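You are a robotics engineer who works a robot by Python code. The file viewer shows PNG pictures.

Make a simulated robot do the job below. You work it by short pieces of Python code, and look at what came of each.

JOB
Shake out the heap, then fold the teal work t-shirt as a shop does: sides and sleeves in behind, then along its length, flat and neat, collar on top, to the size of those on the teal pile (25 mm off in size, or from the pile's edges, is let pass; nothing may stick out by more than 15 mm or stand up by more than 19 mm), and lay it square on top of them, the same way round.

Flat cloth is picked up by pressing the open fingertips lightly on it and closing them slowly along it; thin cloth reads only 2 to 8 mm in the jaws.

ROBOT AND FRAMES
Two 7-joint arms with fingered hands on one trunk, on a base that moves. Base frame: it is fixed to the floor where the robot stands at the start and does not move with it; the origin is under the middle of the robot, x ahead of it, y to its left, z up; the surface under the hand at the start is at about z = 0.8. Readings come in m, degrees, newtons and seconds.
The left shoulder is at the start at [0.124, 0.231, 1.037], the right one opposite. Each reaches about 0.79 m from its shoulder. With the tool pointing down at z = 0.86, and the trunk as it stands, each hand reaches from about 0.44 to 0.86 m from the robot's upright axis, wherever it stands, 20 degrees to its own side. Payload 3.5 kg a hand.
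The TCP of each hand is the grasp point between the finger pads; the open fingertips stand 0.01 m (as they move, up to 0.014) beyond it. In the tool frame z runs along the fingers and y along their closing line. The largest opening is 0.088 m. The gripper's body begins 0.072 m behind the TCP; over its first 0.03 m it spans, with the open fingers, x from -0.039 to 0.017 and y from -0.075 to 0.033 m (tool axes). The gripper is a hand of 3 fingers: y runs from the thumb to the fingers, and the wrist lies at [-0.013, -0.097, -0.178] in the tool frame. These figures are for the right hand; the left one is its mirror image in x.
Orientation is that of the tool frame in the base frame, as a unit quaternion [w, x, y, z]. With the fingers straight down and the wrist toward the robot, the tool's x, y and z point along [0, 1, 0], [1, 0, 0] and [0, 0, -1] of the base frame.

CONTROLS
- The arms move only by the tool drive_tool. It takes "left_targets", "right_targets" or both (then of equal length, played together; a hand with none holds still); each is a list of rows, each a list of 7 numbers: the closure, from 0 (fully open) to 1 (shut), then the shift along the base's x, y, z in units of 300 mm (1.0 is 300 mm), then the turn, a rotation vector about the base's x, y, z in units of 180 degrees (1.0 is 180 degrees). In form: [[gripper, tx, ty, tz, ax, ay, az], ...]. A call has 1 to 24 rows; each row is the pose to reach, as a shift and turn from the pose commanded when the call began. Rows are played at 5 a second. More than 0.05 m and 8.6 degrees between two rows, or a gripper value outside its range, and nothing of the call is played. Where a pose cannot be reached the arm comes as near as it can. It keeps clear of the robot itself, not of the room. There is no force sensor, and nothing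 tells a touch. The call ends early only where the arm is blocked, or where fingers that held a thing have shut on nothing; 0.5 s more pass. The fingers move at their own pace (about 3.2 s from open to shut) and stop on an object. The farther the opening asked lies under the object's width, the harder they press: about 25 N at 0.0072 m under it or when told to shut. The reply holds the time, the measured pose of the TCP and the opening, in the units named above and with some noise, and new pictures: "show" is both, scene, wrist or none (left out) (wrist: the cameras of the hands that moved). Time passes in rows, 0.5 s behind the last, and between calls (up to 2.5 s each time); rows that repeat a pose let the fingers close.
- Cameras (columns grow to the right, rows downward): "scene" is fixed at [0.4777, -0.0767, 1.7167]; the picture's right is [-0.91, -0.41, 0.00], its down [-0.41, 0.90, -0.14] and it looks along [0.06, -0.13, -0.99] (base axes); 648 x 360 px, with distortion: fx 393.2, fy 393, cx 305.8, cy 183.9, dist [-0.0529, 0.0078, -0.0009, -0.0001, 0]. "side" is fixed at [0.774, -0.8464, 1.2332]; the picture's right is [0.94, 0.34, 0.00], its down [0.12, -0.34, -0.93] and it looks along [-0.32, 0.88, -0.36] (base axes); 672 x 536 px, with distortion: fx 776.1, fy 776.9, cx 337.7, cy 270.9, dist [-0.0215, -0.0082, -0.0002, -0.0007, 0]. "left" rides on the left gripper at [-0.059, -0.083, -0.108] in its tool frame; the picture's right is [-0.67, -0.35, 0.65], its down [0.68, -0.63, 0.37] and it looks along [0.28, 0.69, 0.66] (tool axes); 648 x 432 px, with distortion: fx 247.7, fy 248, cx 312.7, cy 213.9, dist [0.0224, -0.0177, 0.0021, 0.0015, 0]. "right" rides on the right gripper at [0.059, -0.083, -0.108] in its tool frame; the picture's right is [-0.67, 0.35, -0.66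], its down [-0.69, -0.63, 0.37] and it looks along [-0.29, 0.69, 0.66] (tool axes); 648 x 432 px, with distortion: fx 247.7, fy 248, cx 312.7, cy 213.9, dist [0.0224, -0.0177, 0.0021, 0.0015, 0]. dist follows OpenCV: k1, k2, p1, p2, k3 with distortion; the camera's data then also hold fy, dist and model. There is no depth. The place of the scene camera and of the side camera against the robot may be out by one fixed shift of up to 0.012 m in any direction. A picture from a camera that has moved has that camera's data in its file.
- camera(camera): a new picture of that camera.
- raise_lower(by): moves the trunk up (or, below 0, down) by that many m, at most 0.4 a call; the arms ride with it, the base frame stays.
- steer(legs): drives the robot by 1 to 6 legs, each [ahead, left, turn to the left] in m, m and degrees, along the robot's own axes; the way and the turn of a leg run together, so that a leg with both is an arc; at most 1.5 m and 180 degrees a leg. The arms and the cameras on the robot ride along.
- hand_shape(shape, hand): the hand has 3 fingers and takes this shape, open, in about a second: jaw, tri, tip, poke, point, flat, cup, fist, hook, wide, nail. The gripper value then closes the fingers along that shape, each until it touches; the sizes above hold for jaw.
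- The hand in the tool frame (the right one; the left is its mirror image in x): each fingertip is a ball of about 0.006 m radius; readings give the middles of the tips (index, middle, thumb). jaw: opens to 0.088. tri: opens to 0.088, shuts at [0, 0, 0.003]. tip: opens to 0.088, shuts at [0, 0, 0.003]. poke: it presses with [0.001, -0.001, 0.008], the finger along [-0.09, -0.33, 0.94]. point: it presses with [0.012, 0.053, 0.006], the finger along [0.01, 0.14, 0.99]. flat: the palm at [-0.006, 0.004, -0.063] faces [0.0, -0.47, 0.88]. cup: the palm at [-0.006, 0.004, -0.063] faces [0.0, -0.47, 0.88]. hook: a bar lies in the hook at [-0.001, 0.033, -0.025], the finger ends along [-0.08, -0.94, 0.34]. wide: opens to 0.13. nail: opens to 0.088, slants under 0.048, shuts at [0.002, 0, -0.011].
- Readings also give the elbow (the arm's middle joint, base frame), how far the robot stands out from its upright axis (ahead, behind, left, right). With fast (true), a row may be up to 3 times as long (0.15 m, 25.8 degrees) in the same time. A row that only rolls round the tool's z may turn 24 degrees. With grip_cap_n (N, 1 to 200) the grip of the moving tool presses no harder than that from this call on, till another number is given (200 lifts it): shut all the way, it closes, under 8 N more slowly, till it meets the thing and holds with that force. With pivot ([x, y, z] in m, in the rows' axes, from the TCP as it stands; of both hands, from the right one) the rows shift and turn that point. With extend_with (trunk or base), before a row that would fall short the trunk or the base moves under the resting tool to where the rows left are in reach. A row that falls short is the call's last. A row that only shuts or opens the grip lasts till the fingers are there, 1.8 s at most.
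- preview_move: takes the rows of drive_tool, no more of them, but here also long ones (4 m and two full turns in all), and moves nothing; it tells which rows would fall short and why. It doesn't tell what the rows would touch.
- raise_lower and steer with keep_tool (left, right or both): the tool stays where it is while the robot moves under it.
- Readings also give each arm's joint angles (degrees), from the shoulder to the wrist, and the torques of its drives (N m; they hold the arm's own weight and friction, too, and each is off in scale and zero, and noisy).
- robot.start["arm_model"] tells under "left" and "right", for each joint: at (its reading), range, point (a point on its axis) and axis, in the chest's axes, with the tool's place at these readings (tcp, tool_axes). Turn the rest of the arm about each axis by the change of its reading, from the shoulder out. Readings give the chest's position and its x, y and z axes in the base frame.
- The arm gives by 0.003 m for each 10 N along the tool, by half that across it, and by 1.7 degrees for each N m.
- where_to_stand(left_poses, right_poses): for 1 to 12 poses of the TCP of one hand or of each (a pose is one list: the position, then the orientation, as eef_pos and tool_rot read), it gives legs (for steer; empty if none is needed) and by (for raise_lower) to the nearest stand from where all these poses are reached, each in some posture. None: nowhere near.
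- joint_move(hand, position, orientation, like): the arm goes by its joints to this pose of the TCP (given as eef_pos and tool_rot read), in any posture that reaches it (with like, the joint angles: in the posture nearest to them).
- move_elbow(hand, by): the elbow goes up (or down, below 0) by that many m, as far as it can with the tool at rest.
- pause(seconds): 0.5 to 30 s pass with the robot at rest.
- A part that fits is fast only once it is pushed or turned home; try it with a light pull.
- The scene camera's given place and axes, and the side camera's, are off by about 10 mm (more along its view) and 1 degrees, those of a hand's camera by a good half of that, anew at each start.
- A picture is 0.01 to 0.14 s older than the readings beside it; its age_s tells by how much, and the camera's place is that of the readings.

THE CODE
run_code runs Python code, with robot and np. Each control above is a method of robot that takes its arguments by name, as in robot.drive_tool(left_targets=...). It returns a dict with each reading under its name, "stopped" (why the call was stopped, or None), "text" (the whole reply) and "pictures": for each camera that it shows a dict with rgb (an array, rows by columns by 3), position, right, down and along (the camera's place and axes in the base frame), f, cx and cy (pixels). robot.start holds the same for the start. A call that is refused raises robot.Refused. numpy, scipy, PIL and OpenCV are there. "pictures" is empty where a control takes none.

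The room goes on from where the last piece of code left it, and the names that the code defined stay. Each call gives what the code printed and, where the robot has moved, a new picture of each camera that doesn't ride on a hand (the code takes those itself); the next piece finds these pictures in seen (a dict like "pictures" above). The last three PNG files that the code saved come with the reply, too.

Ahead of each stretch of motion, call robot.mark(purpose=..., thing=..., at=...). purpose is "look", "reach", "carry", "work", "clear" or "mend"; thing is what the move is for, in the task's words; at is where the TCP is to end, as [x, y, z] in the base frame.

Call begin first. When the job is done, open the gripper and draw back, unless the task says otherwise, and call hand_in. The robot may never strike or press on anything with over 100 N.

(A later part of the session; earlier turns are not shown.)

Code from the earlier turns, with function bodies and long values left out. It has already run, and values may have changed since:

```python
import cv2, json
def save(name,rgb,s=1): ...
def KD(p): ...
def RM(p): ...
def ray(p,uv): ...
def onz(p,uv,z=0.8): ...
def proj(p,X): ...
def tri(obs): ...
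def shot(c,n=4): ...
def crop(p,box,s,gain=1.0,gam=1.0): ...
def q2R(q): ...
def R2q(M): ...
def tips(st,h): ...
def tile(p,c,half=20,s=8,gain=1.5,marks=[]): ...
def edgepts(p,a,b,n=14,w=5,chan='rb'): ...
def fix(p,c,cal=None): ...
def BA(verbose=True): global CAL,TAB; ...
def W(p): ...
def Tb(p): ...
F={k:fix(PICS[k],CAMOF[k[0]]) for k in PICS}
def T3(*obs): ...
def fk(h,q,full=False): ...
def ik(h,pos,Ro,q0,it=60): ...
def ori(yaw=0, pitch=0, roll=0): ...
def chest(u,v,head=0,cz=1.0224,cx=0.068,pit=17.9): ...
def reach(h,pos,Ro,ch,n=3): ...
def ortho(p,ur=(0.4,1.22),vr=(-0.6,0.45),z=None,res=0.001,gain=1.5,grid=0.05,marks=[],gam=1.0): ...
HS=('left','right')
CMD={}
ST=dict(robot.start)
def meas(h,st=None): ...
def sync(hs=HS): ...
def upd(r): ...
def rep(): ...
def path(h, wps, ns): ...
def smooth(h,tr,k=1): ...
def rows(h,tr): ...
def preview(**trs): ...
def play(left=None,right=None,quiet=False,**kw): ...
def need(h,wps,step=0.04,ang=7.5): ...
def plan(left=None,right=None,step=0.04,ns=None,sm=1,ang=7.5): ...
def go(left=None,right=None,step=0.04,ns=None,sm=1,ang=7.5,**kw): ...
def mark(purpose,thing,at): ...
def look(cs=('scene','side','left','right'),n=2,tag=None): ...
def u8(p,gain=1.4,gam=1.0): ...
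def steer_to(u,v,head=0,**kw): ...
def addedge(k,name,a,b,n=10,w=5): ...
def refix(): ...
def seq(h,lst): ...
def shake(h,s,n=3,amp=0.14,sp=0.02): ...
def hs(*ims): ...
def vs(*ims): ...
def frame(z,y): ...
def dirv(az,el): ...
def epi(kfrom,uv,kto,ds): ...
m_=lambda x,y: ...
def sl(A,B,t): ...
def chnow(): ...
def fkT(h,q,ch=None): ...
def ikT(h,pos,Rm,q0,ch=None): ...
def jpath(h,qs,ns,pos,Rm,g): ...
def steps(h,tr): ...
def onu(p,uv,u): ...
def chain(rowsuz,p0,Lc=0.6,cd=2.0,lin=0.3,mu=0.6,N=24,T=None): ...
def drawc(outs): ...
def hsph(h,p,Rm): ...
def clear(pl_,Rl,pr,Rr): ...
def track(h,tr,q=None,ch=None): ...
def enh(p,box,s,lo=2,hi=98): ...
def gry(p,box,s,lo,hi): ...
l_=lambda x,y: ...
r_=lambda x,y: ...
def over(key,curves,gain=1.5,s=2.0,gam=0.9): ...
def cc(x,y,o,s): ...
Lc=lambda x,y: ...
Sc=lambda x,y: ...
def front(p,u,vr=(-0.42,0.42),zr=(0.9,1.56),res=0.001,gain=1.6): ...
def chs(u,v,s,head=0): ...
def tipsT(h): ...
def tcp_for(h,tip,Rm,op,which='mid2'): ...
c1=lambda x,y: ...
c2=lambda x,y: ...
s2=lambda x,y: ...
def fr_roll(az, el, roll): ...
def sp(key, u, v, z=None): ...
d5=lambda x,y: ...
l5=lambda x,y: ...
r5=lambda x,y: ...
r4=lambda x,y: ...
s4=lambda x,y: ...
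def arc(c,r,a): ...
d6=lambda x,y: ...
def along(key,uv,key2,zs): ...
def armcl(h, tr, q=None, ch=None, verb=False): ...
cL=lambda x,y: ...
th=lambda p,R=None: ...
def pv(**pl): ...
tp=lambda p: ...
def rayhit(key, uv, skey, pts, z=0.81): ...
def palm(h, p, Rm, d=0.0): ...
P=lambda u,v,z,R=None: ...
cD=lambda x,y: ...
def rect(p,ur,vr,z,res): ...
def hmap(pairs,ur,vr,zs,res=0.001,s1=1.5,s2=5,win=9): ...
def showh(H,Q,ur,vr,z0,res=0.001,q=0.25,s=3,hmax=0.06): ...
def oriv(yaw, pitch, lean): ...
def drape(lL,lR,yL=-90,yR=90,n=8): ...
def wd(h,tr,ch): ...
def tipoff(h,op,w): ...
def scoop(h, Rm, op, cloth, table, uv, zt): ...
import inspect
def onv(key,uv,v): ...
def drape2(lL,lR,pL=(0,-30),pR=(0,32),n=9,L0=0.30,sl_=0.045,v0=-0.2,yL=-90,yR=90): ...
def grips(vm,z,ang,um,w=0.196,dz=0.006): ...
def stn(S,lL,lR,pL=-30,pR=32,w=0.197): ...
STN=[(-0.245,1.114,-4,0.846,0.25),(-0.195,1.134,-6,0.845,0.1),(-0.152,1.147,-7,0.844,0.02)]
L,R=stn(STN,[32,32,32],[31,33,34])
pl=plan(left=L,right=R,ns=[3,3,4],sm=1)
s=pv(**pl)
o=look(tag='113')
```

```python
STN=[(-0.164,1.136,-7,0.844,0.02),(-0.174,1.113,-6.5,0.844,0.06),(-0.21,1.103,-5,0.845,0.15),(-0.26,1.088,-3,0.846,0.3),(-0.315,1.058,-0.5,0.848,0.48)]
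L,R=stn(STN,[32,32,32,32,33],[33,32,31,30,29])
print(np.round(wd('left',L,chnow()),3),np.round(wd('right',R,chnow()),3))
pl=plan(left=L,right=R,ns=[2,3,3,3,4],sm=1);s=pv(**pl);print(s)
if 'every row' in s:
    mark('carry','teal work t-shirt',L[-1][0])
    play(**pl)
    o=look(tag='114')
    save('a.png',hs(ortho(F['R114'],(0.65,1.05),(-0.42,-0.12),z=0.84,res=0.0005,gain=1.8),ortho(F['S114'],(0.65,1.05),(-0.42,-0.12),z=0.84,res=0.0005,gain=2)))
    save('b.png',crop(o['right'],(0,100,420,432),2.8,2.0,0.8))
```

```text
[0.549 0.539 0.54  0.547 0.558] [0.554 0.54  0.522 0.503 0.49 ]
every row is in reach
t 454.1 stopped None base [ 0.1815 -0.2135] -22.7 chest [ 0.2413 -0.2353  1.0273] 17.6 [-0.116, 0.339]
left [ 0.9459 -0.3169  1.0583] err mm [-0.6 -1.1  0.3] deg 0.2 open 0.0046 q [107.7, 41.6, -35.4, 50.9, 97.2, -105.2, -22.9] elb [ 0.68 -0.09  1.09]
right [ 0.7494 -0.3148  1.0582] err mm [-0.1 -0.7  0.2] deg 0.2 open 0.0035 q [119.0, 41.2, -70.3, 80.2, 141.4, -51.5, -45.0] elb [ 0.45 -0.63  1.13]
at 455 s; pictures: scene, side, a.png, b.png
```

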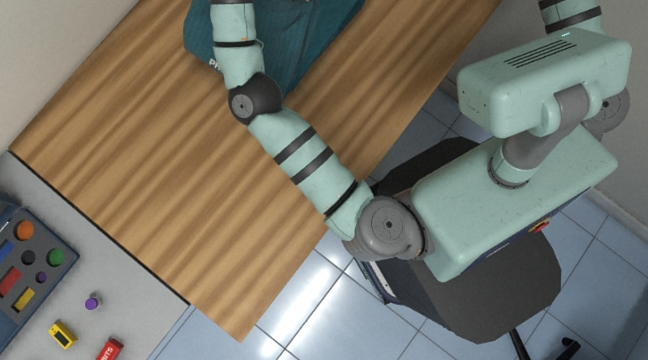

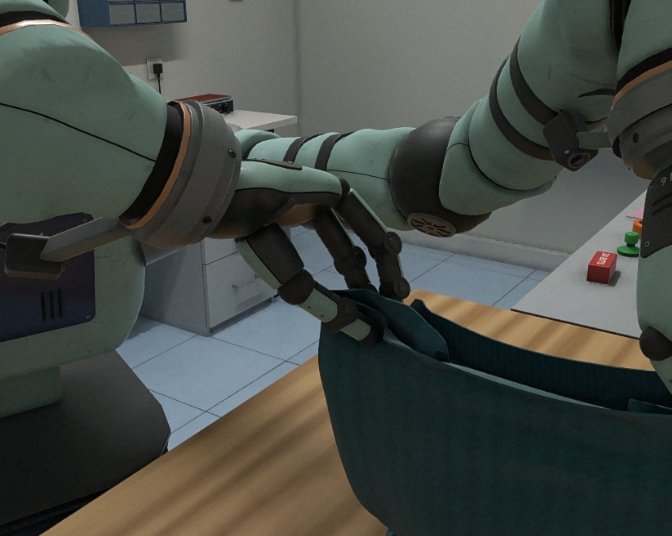

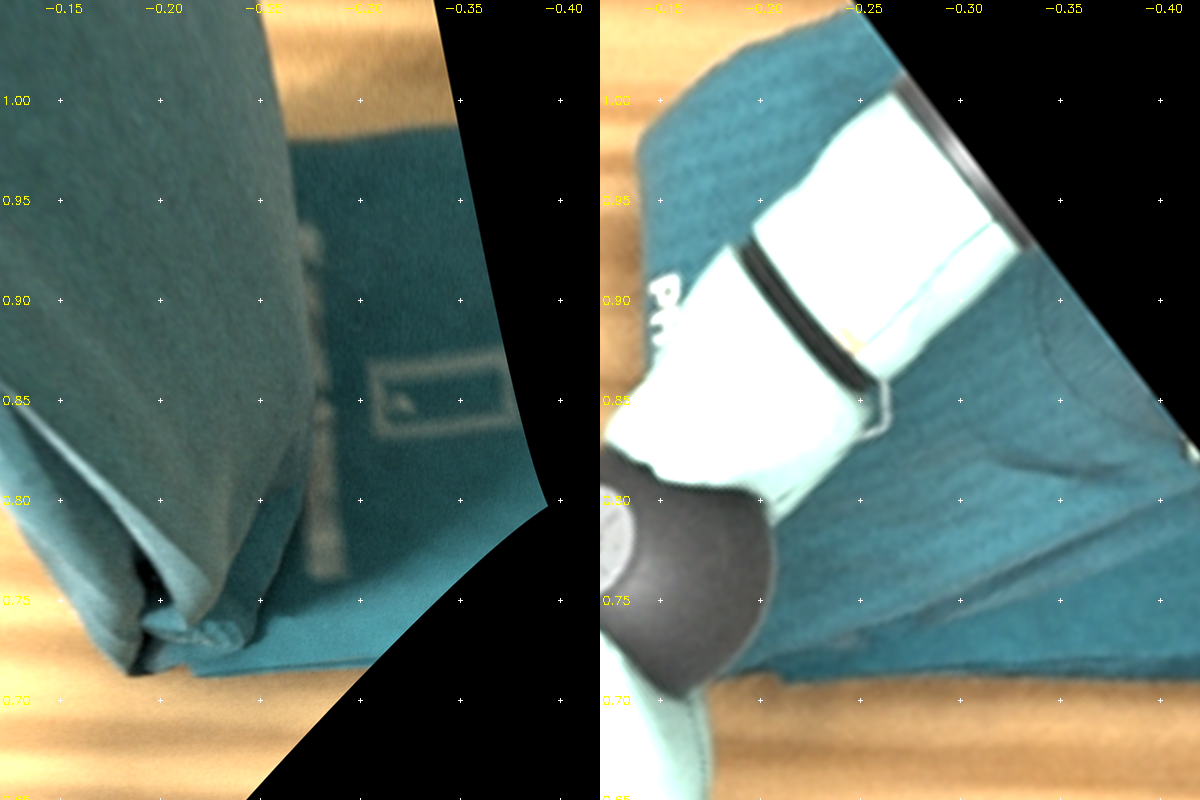

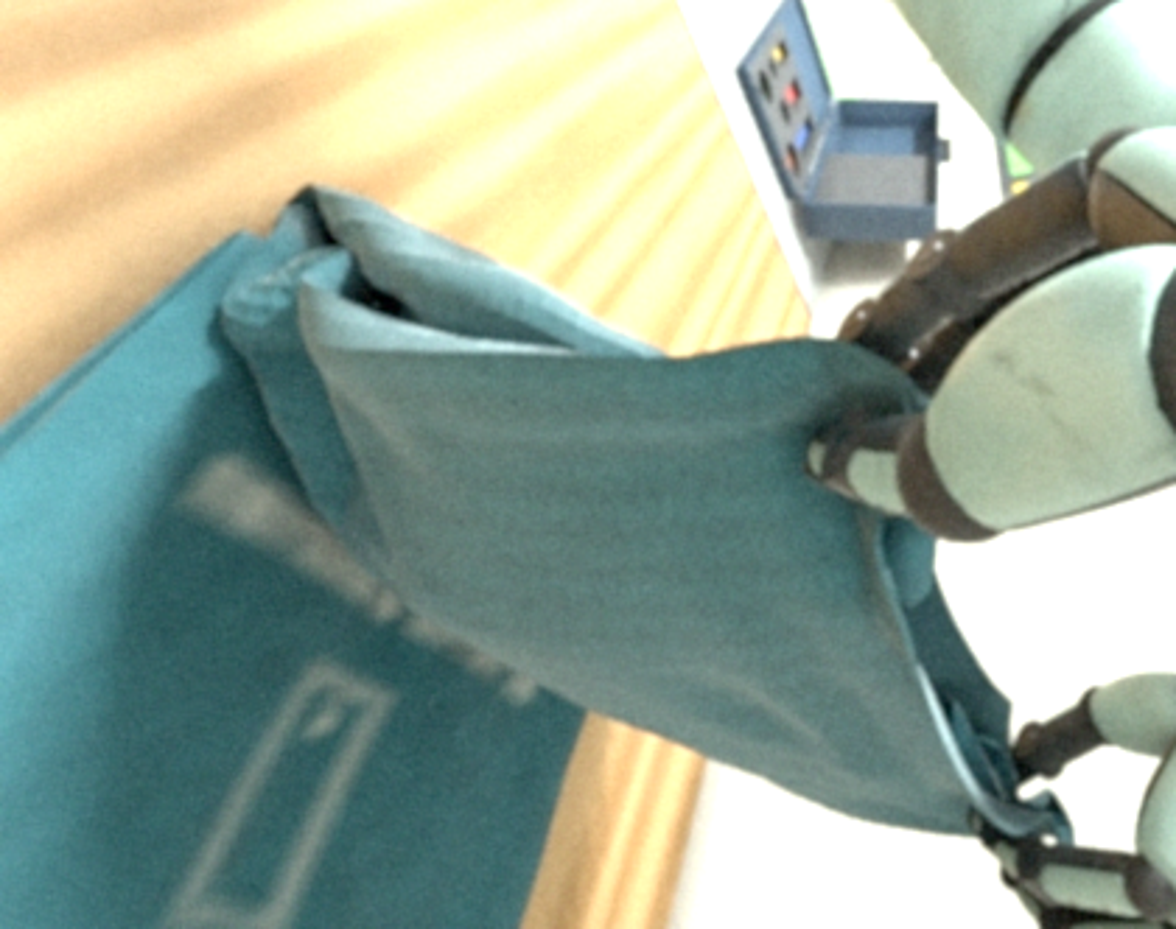

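```python
STN=[(-0.315,1.058,-0.5,0.848,0.48),(-0.365,1.058,1,0.849,0.6),(-0.42,1.01,2,0.851,0.75),(-0.46,0.945,2.5,0.853,0.9),(-0.495,0.865,2.5,0.855,1.0)]
for st in [(0.18,-0.33,-28),(0.18,-0.36,-26),(0.18,-0.38,-24),(0.18,-0.36,-30),(0.18,-0.40,-26)]:
    L,R=stn(STN,[33,32,31,30,30],[29,28,27,26,25],pL=-35,pR=35)
    ch=chest(*st,cz=1.0275)
    print(st,np.round(wd('left',L,ch),3),np.round(wd('right',R,ch),3))
ch=chest(0.18,-0.38,-26,cz=1.0275)
armcl('right',R,ch=ch,verb=True);armcl('left',L,ch=ch,verb=True)
print(Tb(np.array(o['side']['position'])))
```

```text
(0.18, -0.33, -28) [0.506 0.525 0.539 0.555 0.575] [0.529 0.521 0.511 0.513 0.531]
(0.18, -0.36, -26) [0.508 0.523 0.535 0.549 0.567] [0.529 0.517 0.503 0.502 0.518]
(0.18, -0.38, -24) [0.512 0.526 0.535 0.548 0.565] [0.527 0.513 0.496 0.493 0.507]
(0.18, -0.36, -30) [0.497 0.511 0.52  0.533 0.55 ] [0.546 0.535 0.521 0.521 0.536]
(0.18, -0.4, -26) [0.505 0.515 0.521 0.532 0.547] [0.543 0.527 0.507 0.503 0.515]
[ 0.75  -0.314  1.058] elb [ 0.48 -0.66  1.14] wr [ 0.67 -0.46  1.18] 0.341 0.0004 [130.  13. -74.  62. 135. -42. -39.]
[ 0.751 -0.367  1.058] elb [ 0.48 -0.71  1.12] wr [ 0.68 -0.52  1.17] 0.32 0.0002 [123.  20. -69.  68. 139. -45. -44.]
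[ 0.753 -0.423  1.01 ] elb [ 0.47 -0.77  1.06] wr [ 0.69 -0.59  1.11] 0.265 0.0005 [110.  27. -65.  74. 141. -45. -54.]
[ 0.755 -0.464  0.945] elb [ 0.46 -0.79  1.  ] wr [ 0.7  -0.64  1.03] 0.2 0.0004 [ 97.  28. -60.  74. 144. -48. -64.]
[ 0.757 -0.499  0.865] elb [ 0.44 -0.79  0.94] wr [ 0.7  -0.68  0.95] 0.138 0.0004 [ 85.  26. -57.  69. 147. -54. -76.]
[ 0.946 -0.316  1.058] elb [ 0.68 -0.13  1.06] wr [ 0.86 -0.27  1.24] 0.262 0.0 [  90.   70.  -25.   72.  114. -115.  -23.]
[ 0.947 -0.363  1.058] elb [ 0.69 -0.17  1.07] wr [ 0.86 -0.33  1.24] 0.273 0.0001 [  98.   62.  -32.   67.  110. -118.  -18.]
[ 0.949 -0.417  1.01 ] elb [ 0.7  -0.22  1.06] wr [ 0.87 -0.4   1.2 ] 0.258 0.0003 [  98.   54.  -37.   64.  102. -116.  -15.]
[ 0.951 -0.456  0.945] elb [ 0.7  -0.26  1.03] wr [ 0.87 -0.46  1.13] 0.234 0.0003 [  96.   45.  -42.   59.   94. -112.  -16.]
[ 0.953 -0.491  0.865] elb [ 0.69 -0.29  1.  ] wr [ 0.88 -0.51  1.05] 0.202 0.0005 [  93.   37.  -46.   51.   84. -102.  -20.]
[ 0.9565 -0.6385  1.2323]
at 455 s; pictures: none, as the robot has not moved
```

```python
for k in ['L112','L114','R112','R110','L108','L107']:
    print(k,proj(F[k],np.array(o['side']['position'])).round())
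keep={h:CMD[h] for h in HS}
mark('carry','teal work t-shirt',CMD['left'][0])
r=steer_to(0.178,-0.345,-28.5,keep_tool='both')
print(r['stopped']);rep()
for h in HS: print(h,((CMD[h][0]-keep[h][0])*1000).round(1))
```

```text
L112 [[52. 98.]]
L114 [[ -3. 101.]]
R112 [[-10000. -10000.]]
R110 [[-10000. -10000.]]
L108 [[199. 141.]]
L107 [[156. 136.]]
None
t 458.4 stopped None base [ 0.1786 -0.3397] -28.7 chest [ 0.2348 -0.3704  1.0275] 17.5 [-0.116, 0.339]
left [ 0.9454 -0.3158  1.0579] err mm [0. 0. 0.] deg 0.0 open 0.0046 q [90.0, 69.9, -25.6, 73.0, 113.0, -112.2, -21.1] elb [ 0.68 -0.11  1.06]
right [ 0.7495 -0.3141  1.0573] err mm [0. 0. 0.] deg 0.0 open 0.0035 q [128.3, 14.0, -72.0, 61.1, 138.8, -46.7, -43.3] elb [ 0.46 -0.64  1.14]
left [-1.1  0.1 -0.1]
right [-0.   0.  -0.7]
at 458 s; pictures: scene, side
```

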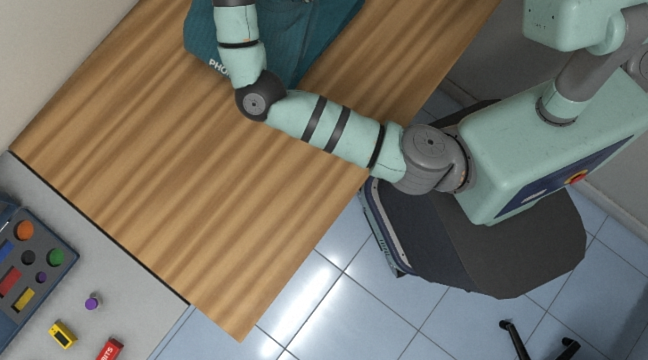

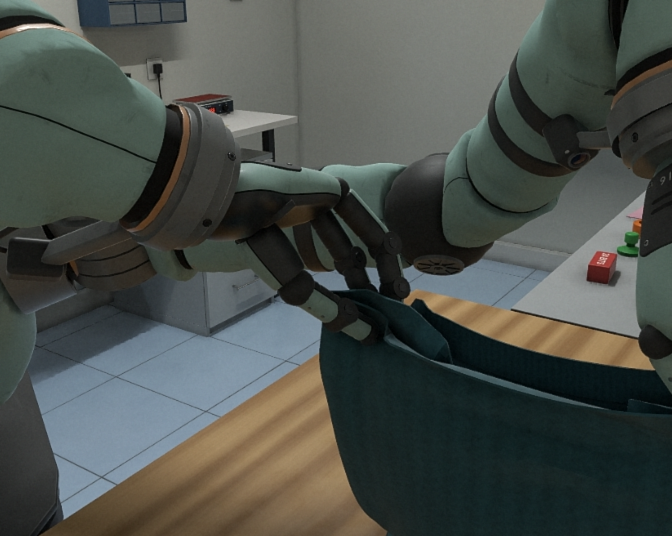

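```python
STN=[(-0.358,1.057,1,0.849,0.6),(-0.398,1.035,1.8,0.85,0.7)]
L,R=stn(STN,[32,31],[28,27],pL=-32,pR=33)
pl=plan(left=L,right=R,ns=[4,4],sm=1);s=pv(**pl);print(s)
if 'every row' in s:
    mark('carry','teal work t-shirt',L[-1][0])
    play(**pl)
    o=look(tag='115')
    save('a.png',hs(ortho(F['R115'],(0.65,1.05),(-0.42,-0.12),z=0.84,res=0.0005,gain=1.8),ortho(F['S115'],(0.65,1.05),(-0.42,-0.12),z=0.84,res=0.0005,gain=2)))
    save('b.png',crop(o['right'],(0,100,420,432),2.8,2.0,0.8))
```

```text
every row is in reach
t 460.5 stopped None base [ 0.1786 -0.3397] -28.7 chest [ 0.2345 -0.3713  1.0286] 17.5 [-0.116, 0.339]
left [ 0.9486 -0.395   1.0352] err mm [ 0.2 -0.1  0.2] deg 0.2 open 0.0046 q [99.5, 56.3, -36.1, 63.4, 104.1, -116.1, -14.4] elb [ 0.7  -0.19  1.07]
right [ 0.751  -0.4014  1.0346] err mm [-0.5 -0.3 -0.4] deg 0.2 open 0.0033 q [112.9, 22.8, -61.0, 67.2, 141.0, -54.7, -50.9] elb [ 0.45 -0.72  1.08]
at 462 s; pictures: scene, side, a.png, b.png
```

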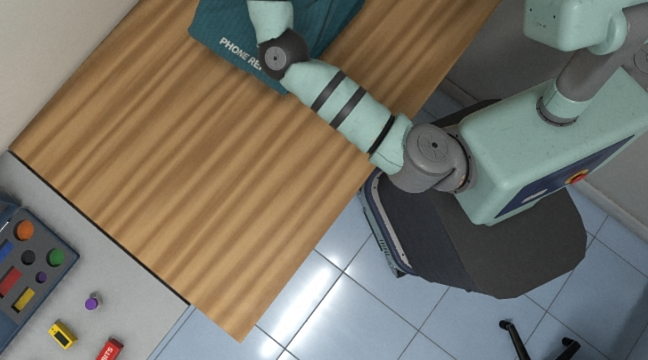

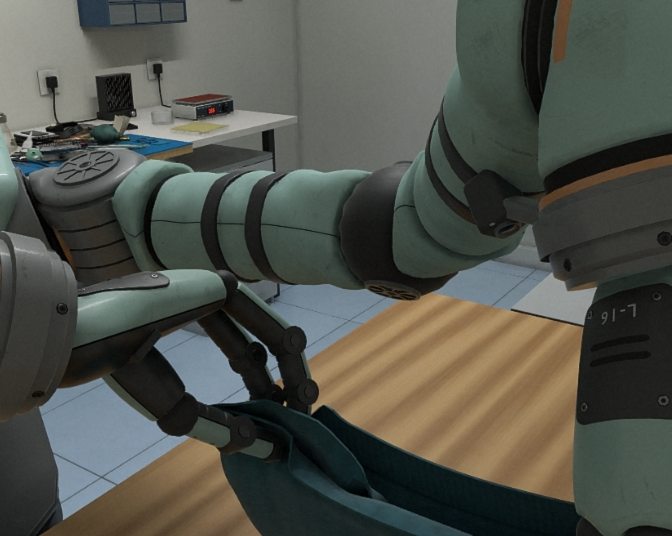

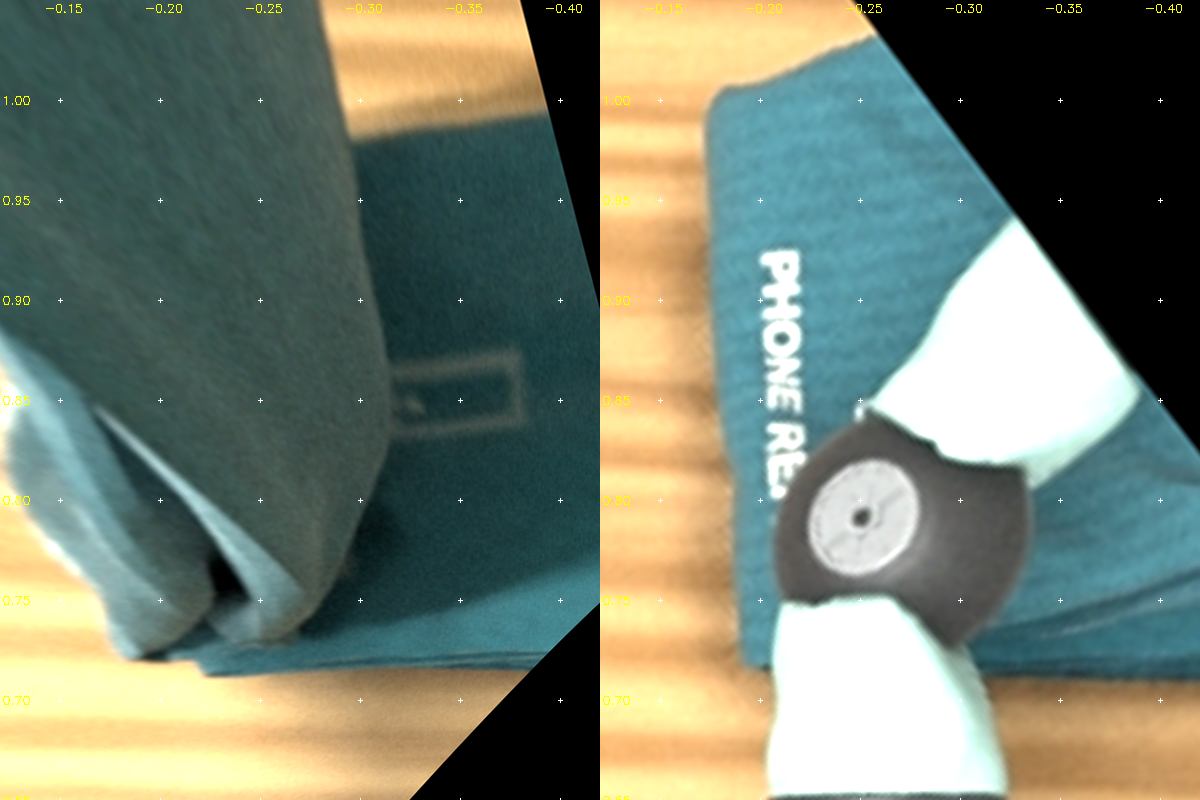

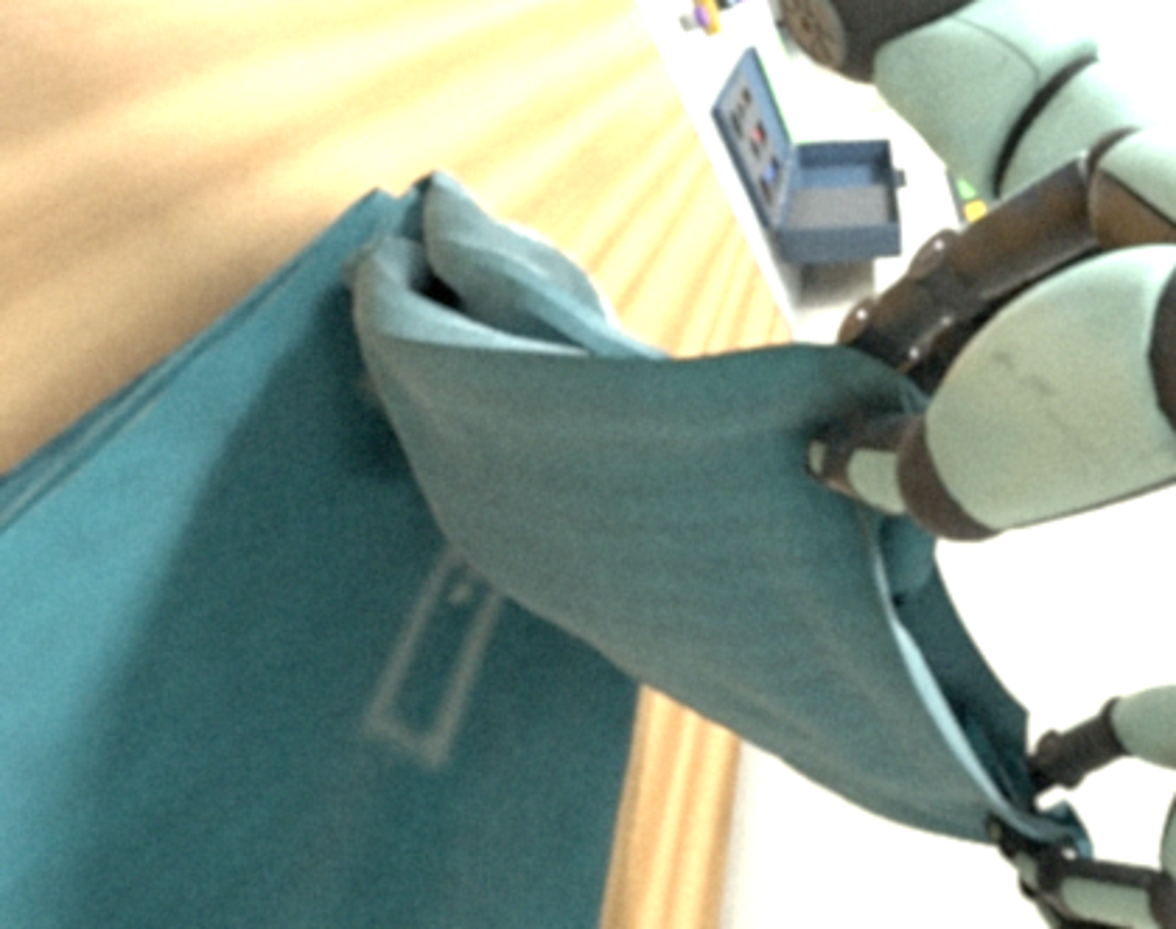

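```python
STN=[(-0.438,0.983,2.2,0.851,0.82),(-0.468,0.927,2.5,0.853,0.93),(-0.488,0.876,2.5,0.854,1.0)]
L,R=stn(STN,[31,32,33],[26,25,24],pL=-32,pR=33)
pl=plan(left=L,right=R,ns=[4,4,4],sm=1);s=pv(**pl);print(s)
print(np.round(wd('left',L,chnow()),3));armcl('right',pl['right'][3::4],verb=True)
if 'every row' in s:
    mark('carry','teal work t-shirt',L[-1][0])
    play(**pl)
    o=look(tag='116')
    save('a.png',hs(ortho(F['L116'],(0.65,1.05),(-0.6,-0.12),z=0.85,res=0.0007,gain=1.8),ortho(F['S116'],(0.65,1.05),(-0.6,-0.12),z=0.85,res=0.0007,gain=2)))
    save('b.png',vs(crop(o['left'],(0,0,648,432),1.6,1.8,0.85),crop(o['right'],(0,0,648,432),1.6,1.6,0.85)))
```

```text
every row is in reach
[0.538 0.546 0.554]
[ 0.753 -0.441  0.983] elb [ 0.45 -0.74  1.03] wr [ 0.69 -0.61  1.08] 0.229 0.0002 [103.  25. -58.  68. 143. -56. -59.]
[ 0.755 -0.472  0.927] elb [ 0.43 -0.75  0.98] wr [ 0.7  -0.64  1.02] 0.185 0.0002 [ 94.  25. -56.  66. 147. -60. -67.]
[ 0.756 -0.492  0.876] elb [ 0.43 -0.75  0.95] wr [ 0.7  -0.67  0.96] 0.152 0.0001 [ 88.  23. -54.  61. 149. -64. -74.]
t 467.5 stopped None base [ 0.1786 -0.3397] -28.7 chest [ 0.2348 -0.3718  1.0277] 17.6 [-0.116, 0.339]
left [ 0.9526 -0.4843  0.8762] err mm [ 0.2 -0.6  0.2] deg 0.2 open 0.0046 q [92.9, 39.2, -45.4, 54.0, 82.3, -99.7, -19.0] elb [ 0.69 -0.26  1.  ]
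right [ 0.7554 -0.4925  0.8754] err mm [-0.2 -0.2 -0.6] deg 0.1 open 0.0033 q [85.4, 21.5, -47.8, 62.5, 142.3, -66.7, -69.3] elb [ 0.42 -0.75  0.94]
at 469 s; pictures: scene, side, a.png, b.png
```

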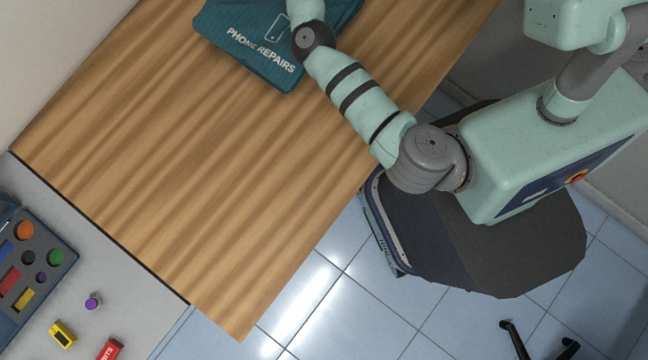

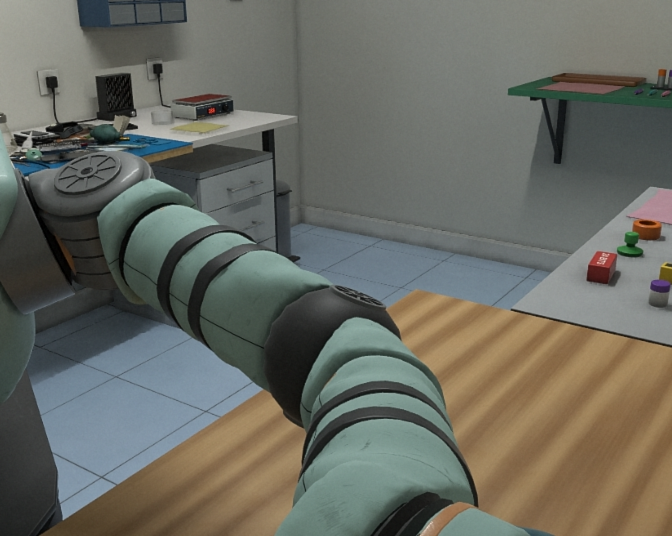

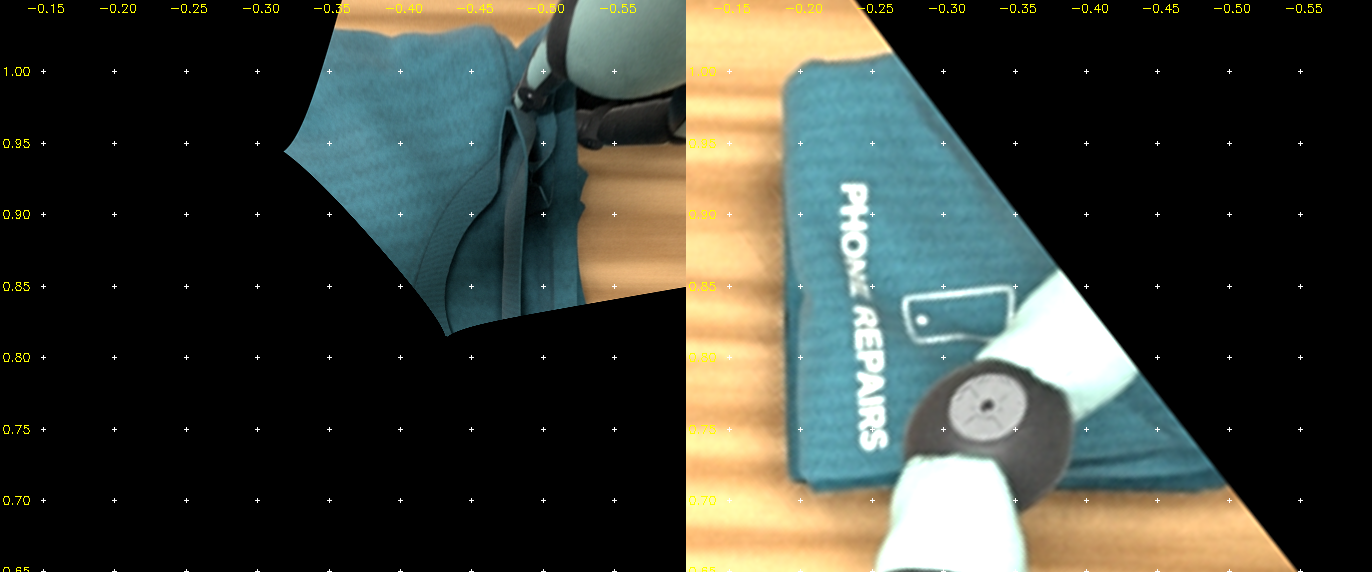

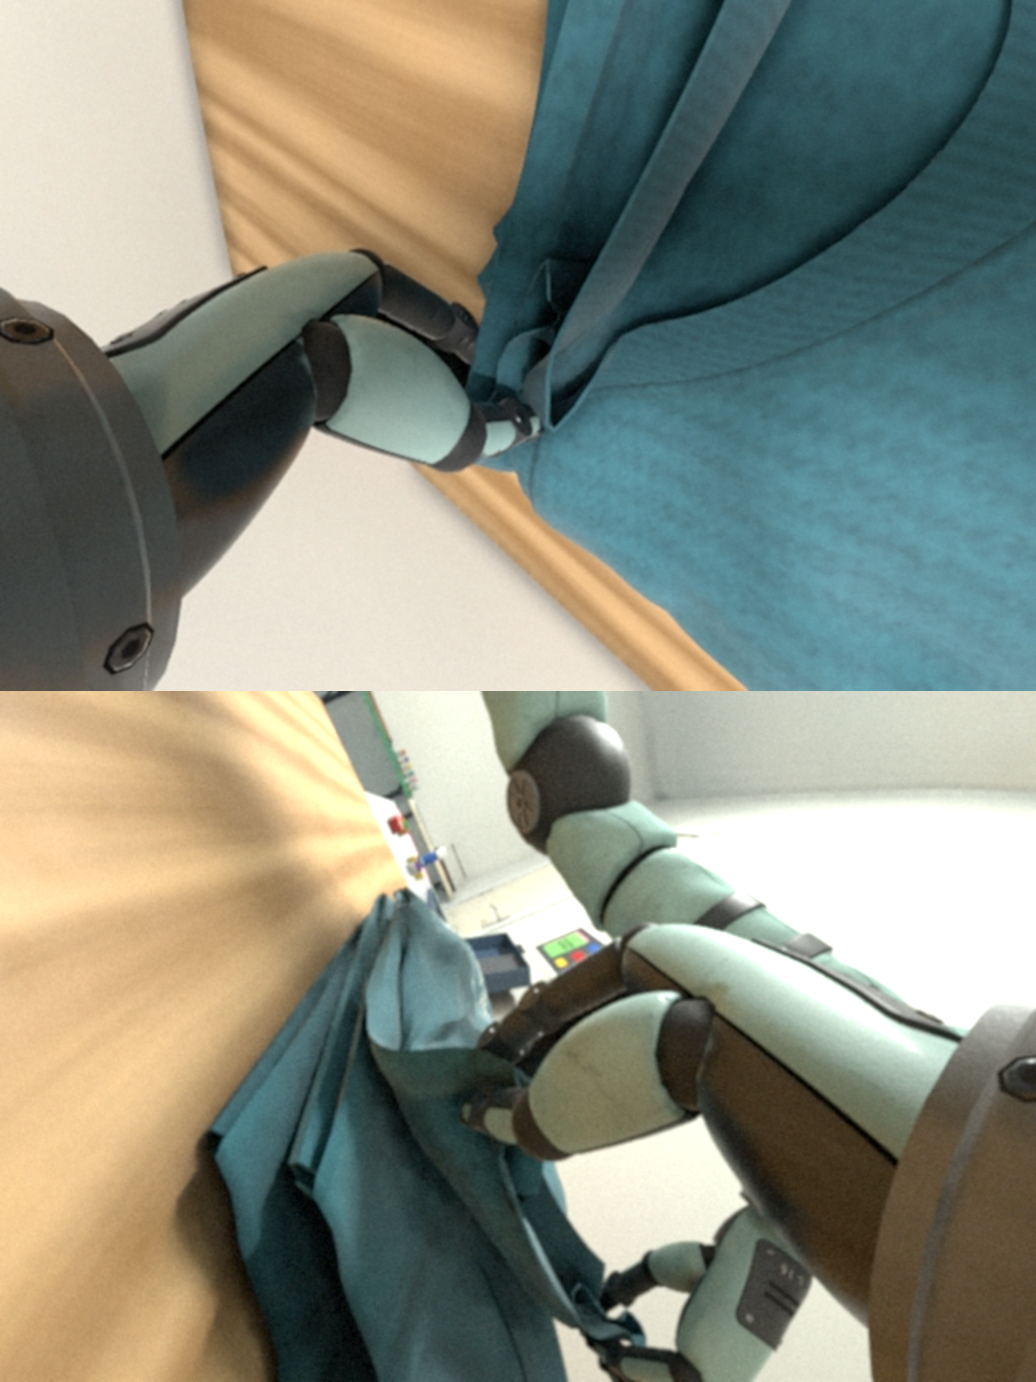

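```python
save('a.png',crop(F['L116'],(250,100,470,360),4.5,2.4,0.8))
def rot(a,k): return np.ascontiguousarray(np.rot90(a,k))
def level(p,yaw,pitch=0,f=420,size=(1200,700),gain=1.8,gam=0.85):
    # re-project a picture to an upright pinhole view (table-frame yaw, pitch down) from the same place
    a=np.array([np.cos(np.radians(pitch))*np.cos(np.radians(yaw)),np.cos(np.radians(pitch))*np.sin(np.radians(yaw)),-np.sin(np.radians(pitch))])
    r=np.array([np.sin(np.radians(yaw)),-np.cos(np.radians(yaw)),0]);d=np.cross(a,r)
    X,Y=np.meshgrid(np.arange(size[0])-size[0]/2,np.arange(size[1])-size[1]/2)
    D=a+X.reshape(-1,1)/f*r+Y.reshape(-1,1)/f*d;D/=np.linalg.norm(D,axis=1)[:,None]
    c=Tb(np.array(p['position']));uv=proj(p,W(c+D*0.3)).astype(np.float32)
    im=cv2.remap(np.asarray(p['rgb'],np.float32),uv[:,0].reshape(X.shape),uv[:,1].reshape(X.shape),cv2.INTER_CUBIC)
    im=np.ascontiguousarray((255*(np.clip(im*gain,0,255)/255)**gam).astype(np.uint8))
    def pj(P):
        P=np.array(P,float).reshape(-1,3)-c;z=P@a;return np.c_[size[0]/2+f*(P@r)/z,size[1]/2+f*(P@d)/z]
    def ry(x,y):
        v=a+(x-size[0]/2)/f*r+(y-size[1]/2)/f*d;return c,v/np.linalg.norm(v)
    return im,pj,ry
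im,pj,ry=level(F['R116'],55,8,f=900)
save('b.png',im);print(Tb(np.array(F['R116']['position'])),Tb(np.array(F['L116']['position'])))
save('c.png',hs(crop(F['S116'],(180,0,380,105),6,2.2,0.8)))
```

```text
[ 0.6718 -0.6012  0.8975] [ 0.8455 -0.4507  0.9731]
at 469 s; pictures: a.png, b.png, c.png
```

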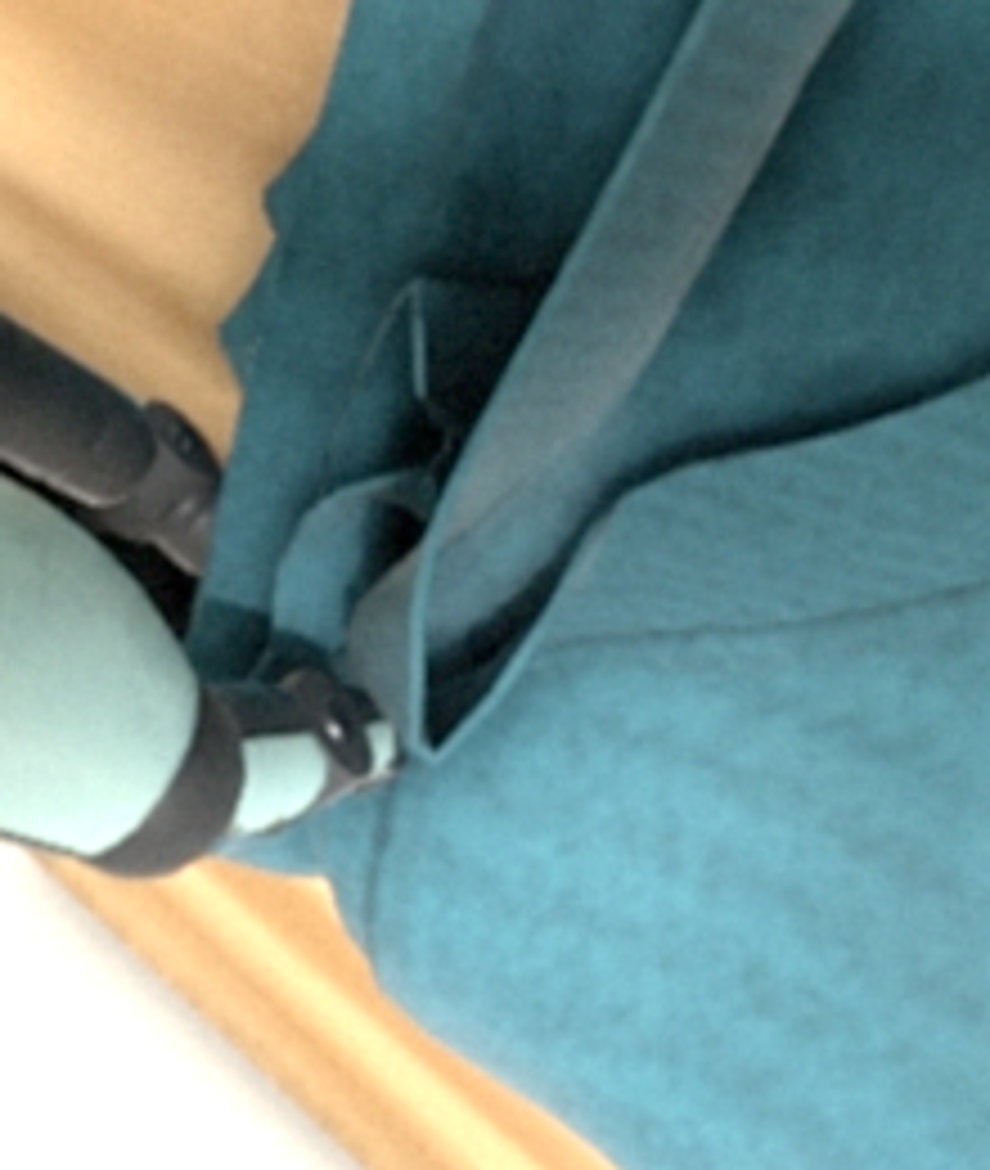

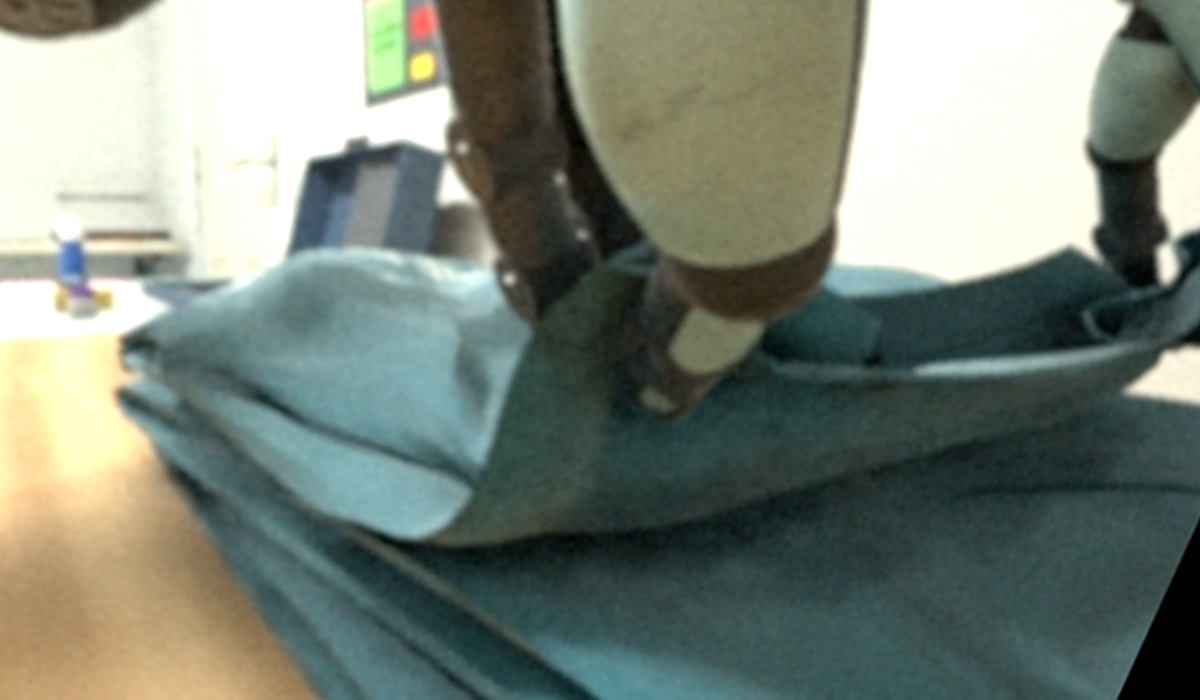

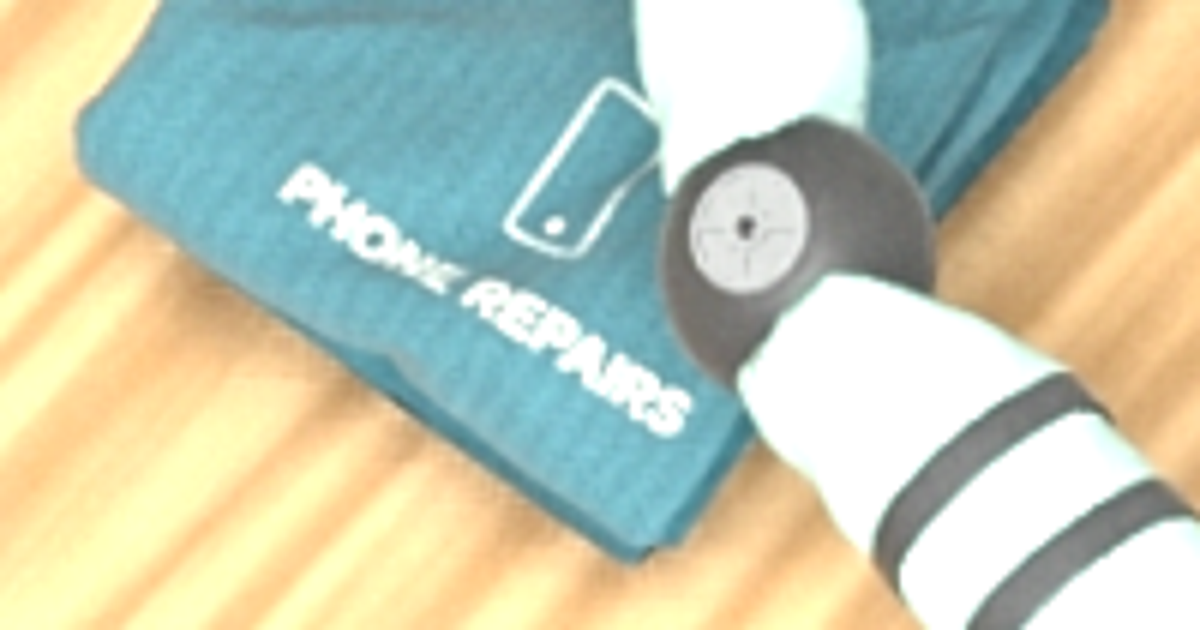

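```python
g=1-0.03/0.088
La=(np.array([0.952,-0.489,0.859]),oriv(-87.5,-32,33),1.0);Ra=(np.array([0.756,-0.497,0.859]),oriv(92.5,33,24),1.0)
Lb=(La[0],La[1],g);Rb=(Ra[0],Ra[1],g)
Lc=(np.array([0.954,-0.545,0.862]),oriv(-87.5,-16,35),g);Rc_=(np.array([0.758,-0.553,0.861]),oriv(92.5,22,24),g)
pl=plan(left=[La,Lb,Lc],right=[Ra,Rb,Rc_],ns=[2,1,7],sm=0);s=pv(**pl);print(s)
print(np.round(wd('left',pl['left'],chnow()),3));armcl('right',pl['right'][1::4],verb=True)
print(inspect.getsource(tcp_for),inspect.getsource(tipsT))
for h,tr in pl.items():
    for a in tr[2::3]:
        op=0.03
        print(h,[(a[0]+a[1]@np.array([0,s_*(op/2+0.006),0.003])).round(3) for s_ in (-1,1)])
```

```text
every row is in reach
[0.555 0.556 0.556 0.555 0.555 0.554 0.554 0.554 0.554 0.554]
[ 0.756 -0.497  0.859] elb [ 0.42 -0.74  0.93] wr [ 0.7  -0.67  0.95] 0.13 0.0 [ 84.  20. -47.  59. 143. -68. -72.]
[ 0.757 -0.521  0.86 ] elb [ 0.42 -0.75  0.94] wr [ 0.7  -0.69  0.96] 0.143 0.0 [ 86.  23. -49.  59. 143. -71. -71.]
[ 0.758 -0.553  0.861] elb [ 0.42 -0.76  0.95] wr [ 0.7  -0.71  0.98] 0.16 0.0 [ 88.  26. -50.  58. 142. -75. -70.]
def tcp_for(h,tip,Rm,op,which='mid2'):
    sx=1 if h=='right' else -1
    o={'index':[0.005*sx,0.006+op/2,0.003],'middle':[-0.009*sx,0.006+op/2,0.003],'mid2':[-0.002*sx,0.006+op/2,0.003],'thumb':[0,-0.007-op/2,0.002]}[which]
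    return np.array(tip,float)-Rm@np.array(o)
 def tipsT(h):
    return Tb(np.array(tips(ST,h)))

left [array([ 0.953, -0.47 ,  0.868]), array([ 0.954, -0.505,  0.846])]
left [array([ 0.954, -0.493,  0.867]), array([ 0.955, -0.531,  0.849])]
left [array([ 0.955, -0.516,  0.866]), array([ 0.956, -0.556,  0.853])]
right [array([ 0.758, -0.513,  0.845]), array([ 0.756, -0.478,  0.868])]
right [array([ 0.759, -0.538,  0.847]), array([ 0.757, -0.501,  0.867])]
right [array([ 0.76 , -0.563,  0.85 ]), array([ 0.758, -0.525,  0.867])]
at 472 s; pictures: scene, side
```

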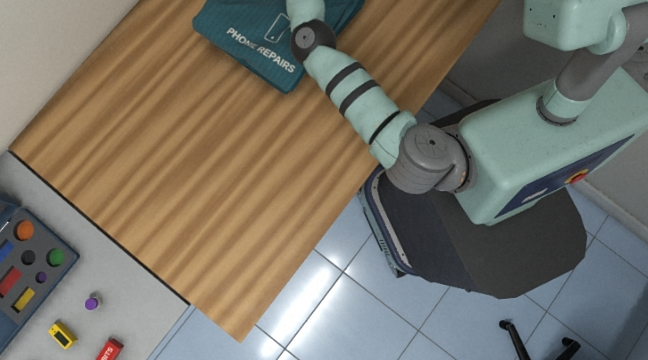

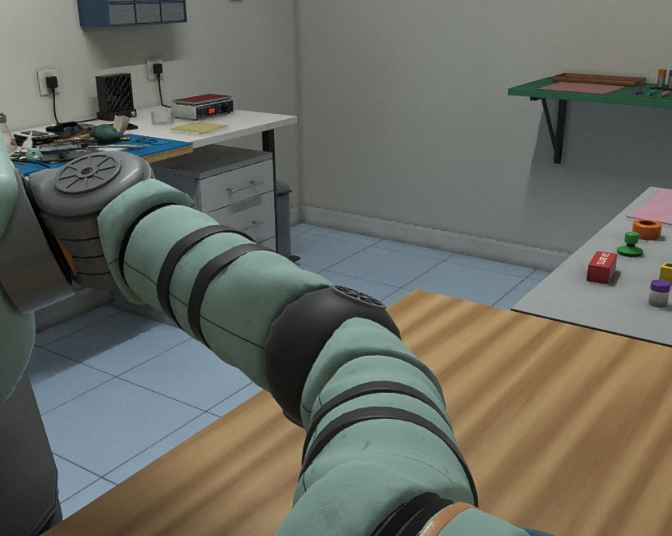

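```python
mark('carry','teal work t-shirt',La[0])
play(left=pl['left'][:2],right=pl['right'][:2],quiet=True)
mark('clear','teal work t-shirt',Lc[0])
play(left=pl['left'][2:],right=pl['right'][2:])
o=look(tag='117')
save('a.png',hs(ortho(F['L117'],(0.65,1.05),(-0.6,-0.3),z=0.85,res=0.0005,gain=1.8),ortho(F['S117'],(0.65,1.05),(-0.55,-0.15),z=0.85,res=0.0005,gain=2)))
save('b.png',crop(o['left'],(0,0,648,432),2,1.8,0.85))
im,pj,ry=level(F['R117'],60,12,f=900);save('c.png',im)
```

```text
t 476.4 stopped None base [ 0.1786 -0.3397] -28.7 chest [ 0.2346 -0.3721  1.0277] 17.6 [-0.116, 0.339]
left [ 0.9536 -0.5458  0.862 ] err mm [-0.4 -0.8  0. ] deg 0.4 open 0.0308 q [90.1, 36.1, -42.4, 53.8, 75.3, -81.1, -21.1] elb [ 0.69 -0.27  0.99]
right [ 0.7573 -0.553   0.8604] err mm [-0.7 -0.  -0.6] deg 0.2 open 0.0304 q [87.9, 25.9, -49.3, 59.8, 140.1, -74.7, -68.1] elb [ 0.42 -0.76  0.95]
at 476 s; pictures: scene, side, a.png, b.png, c.png
```

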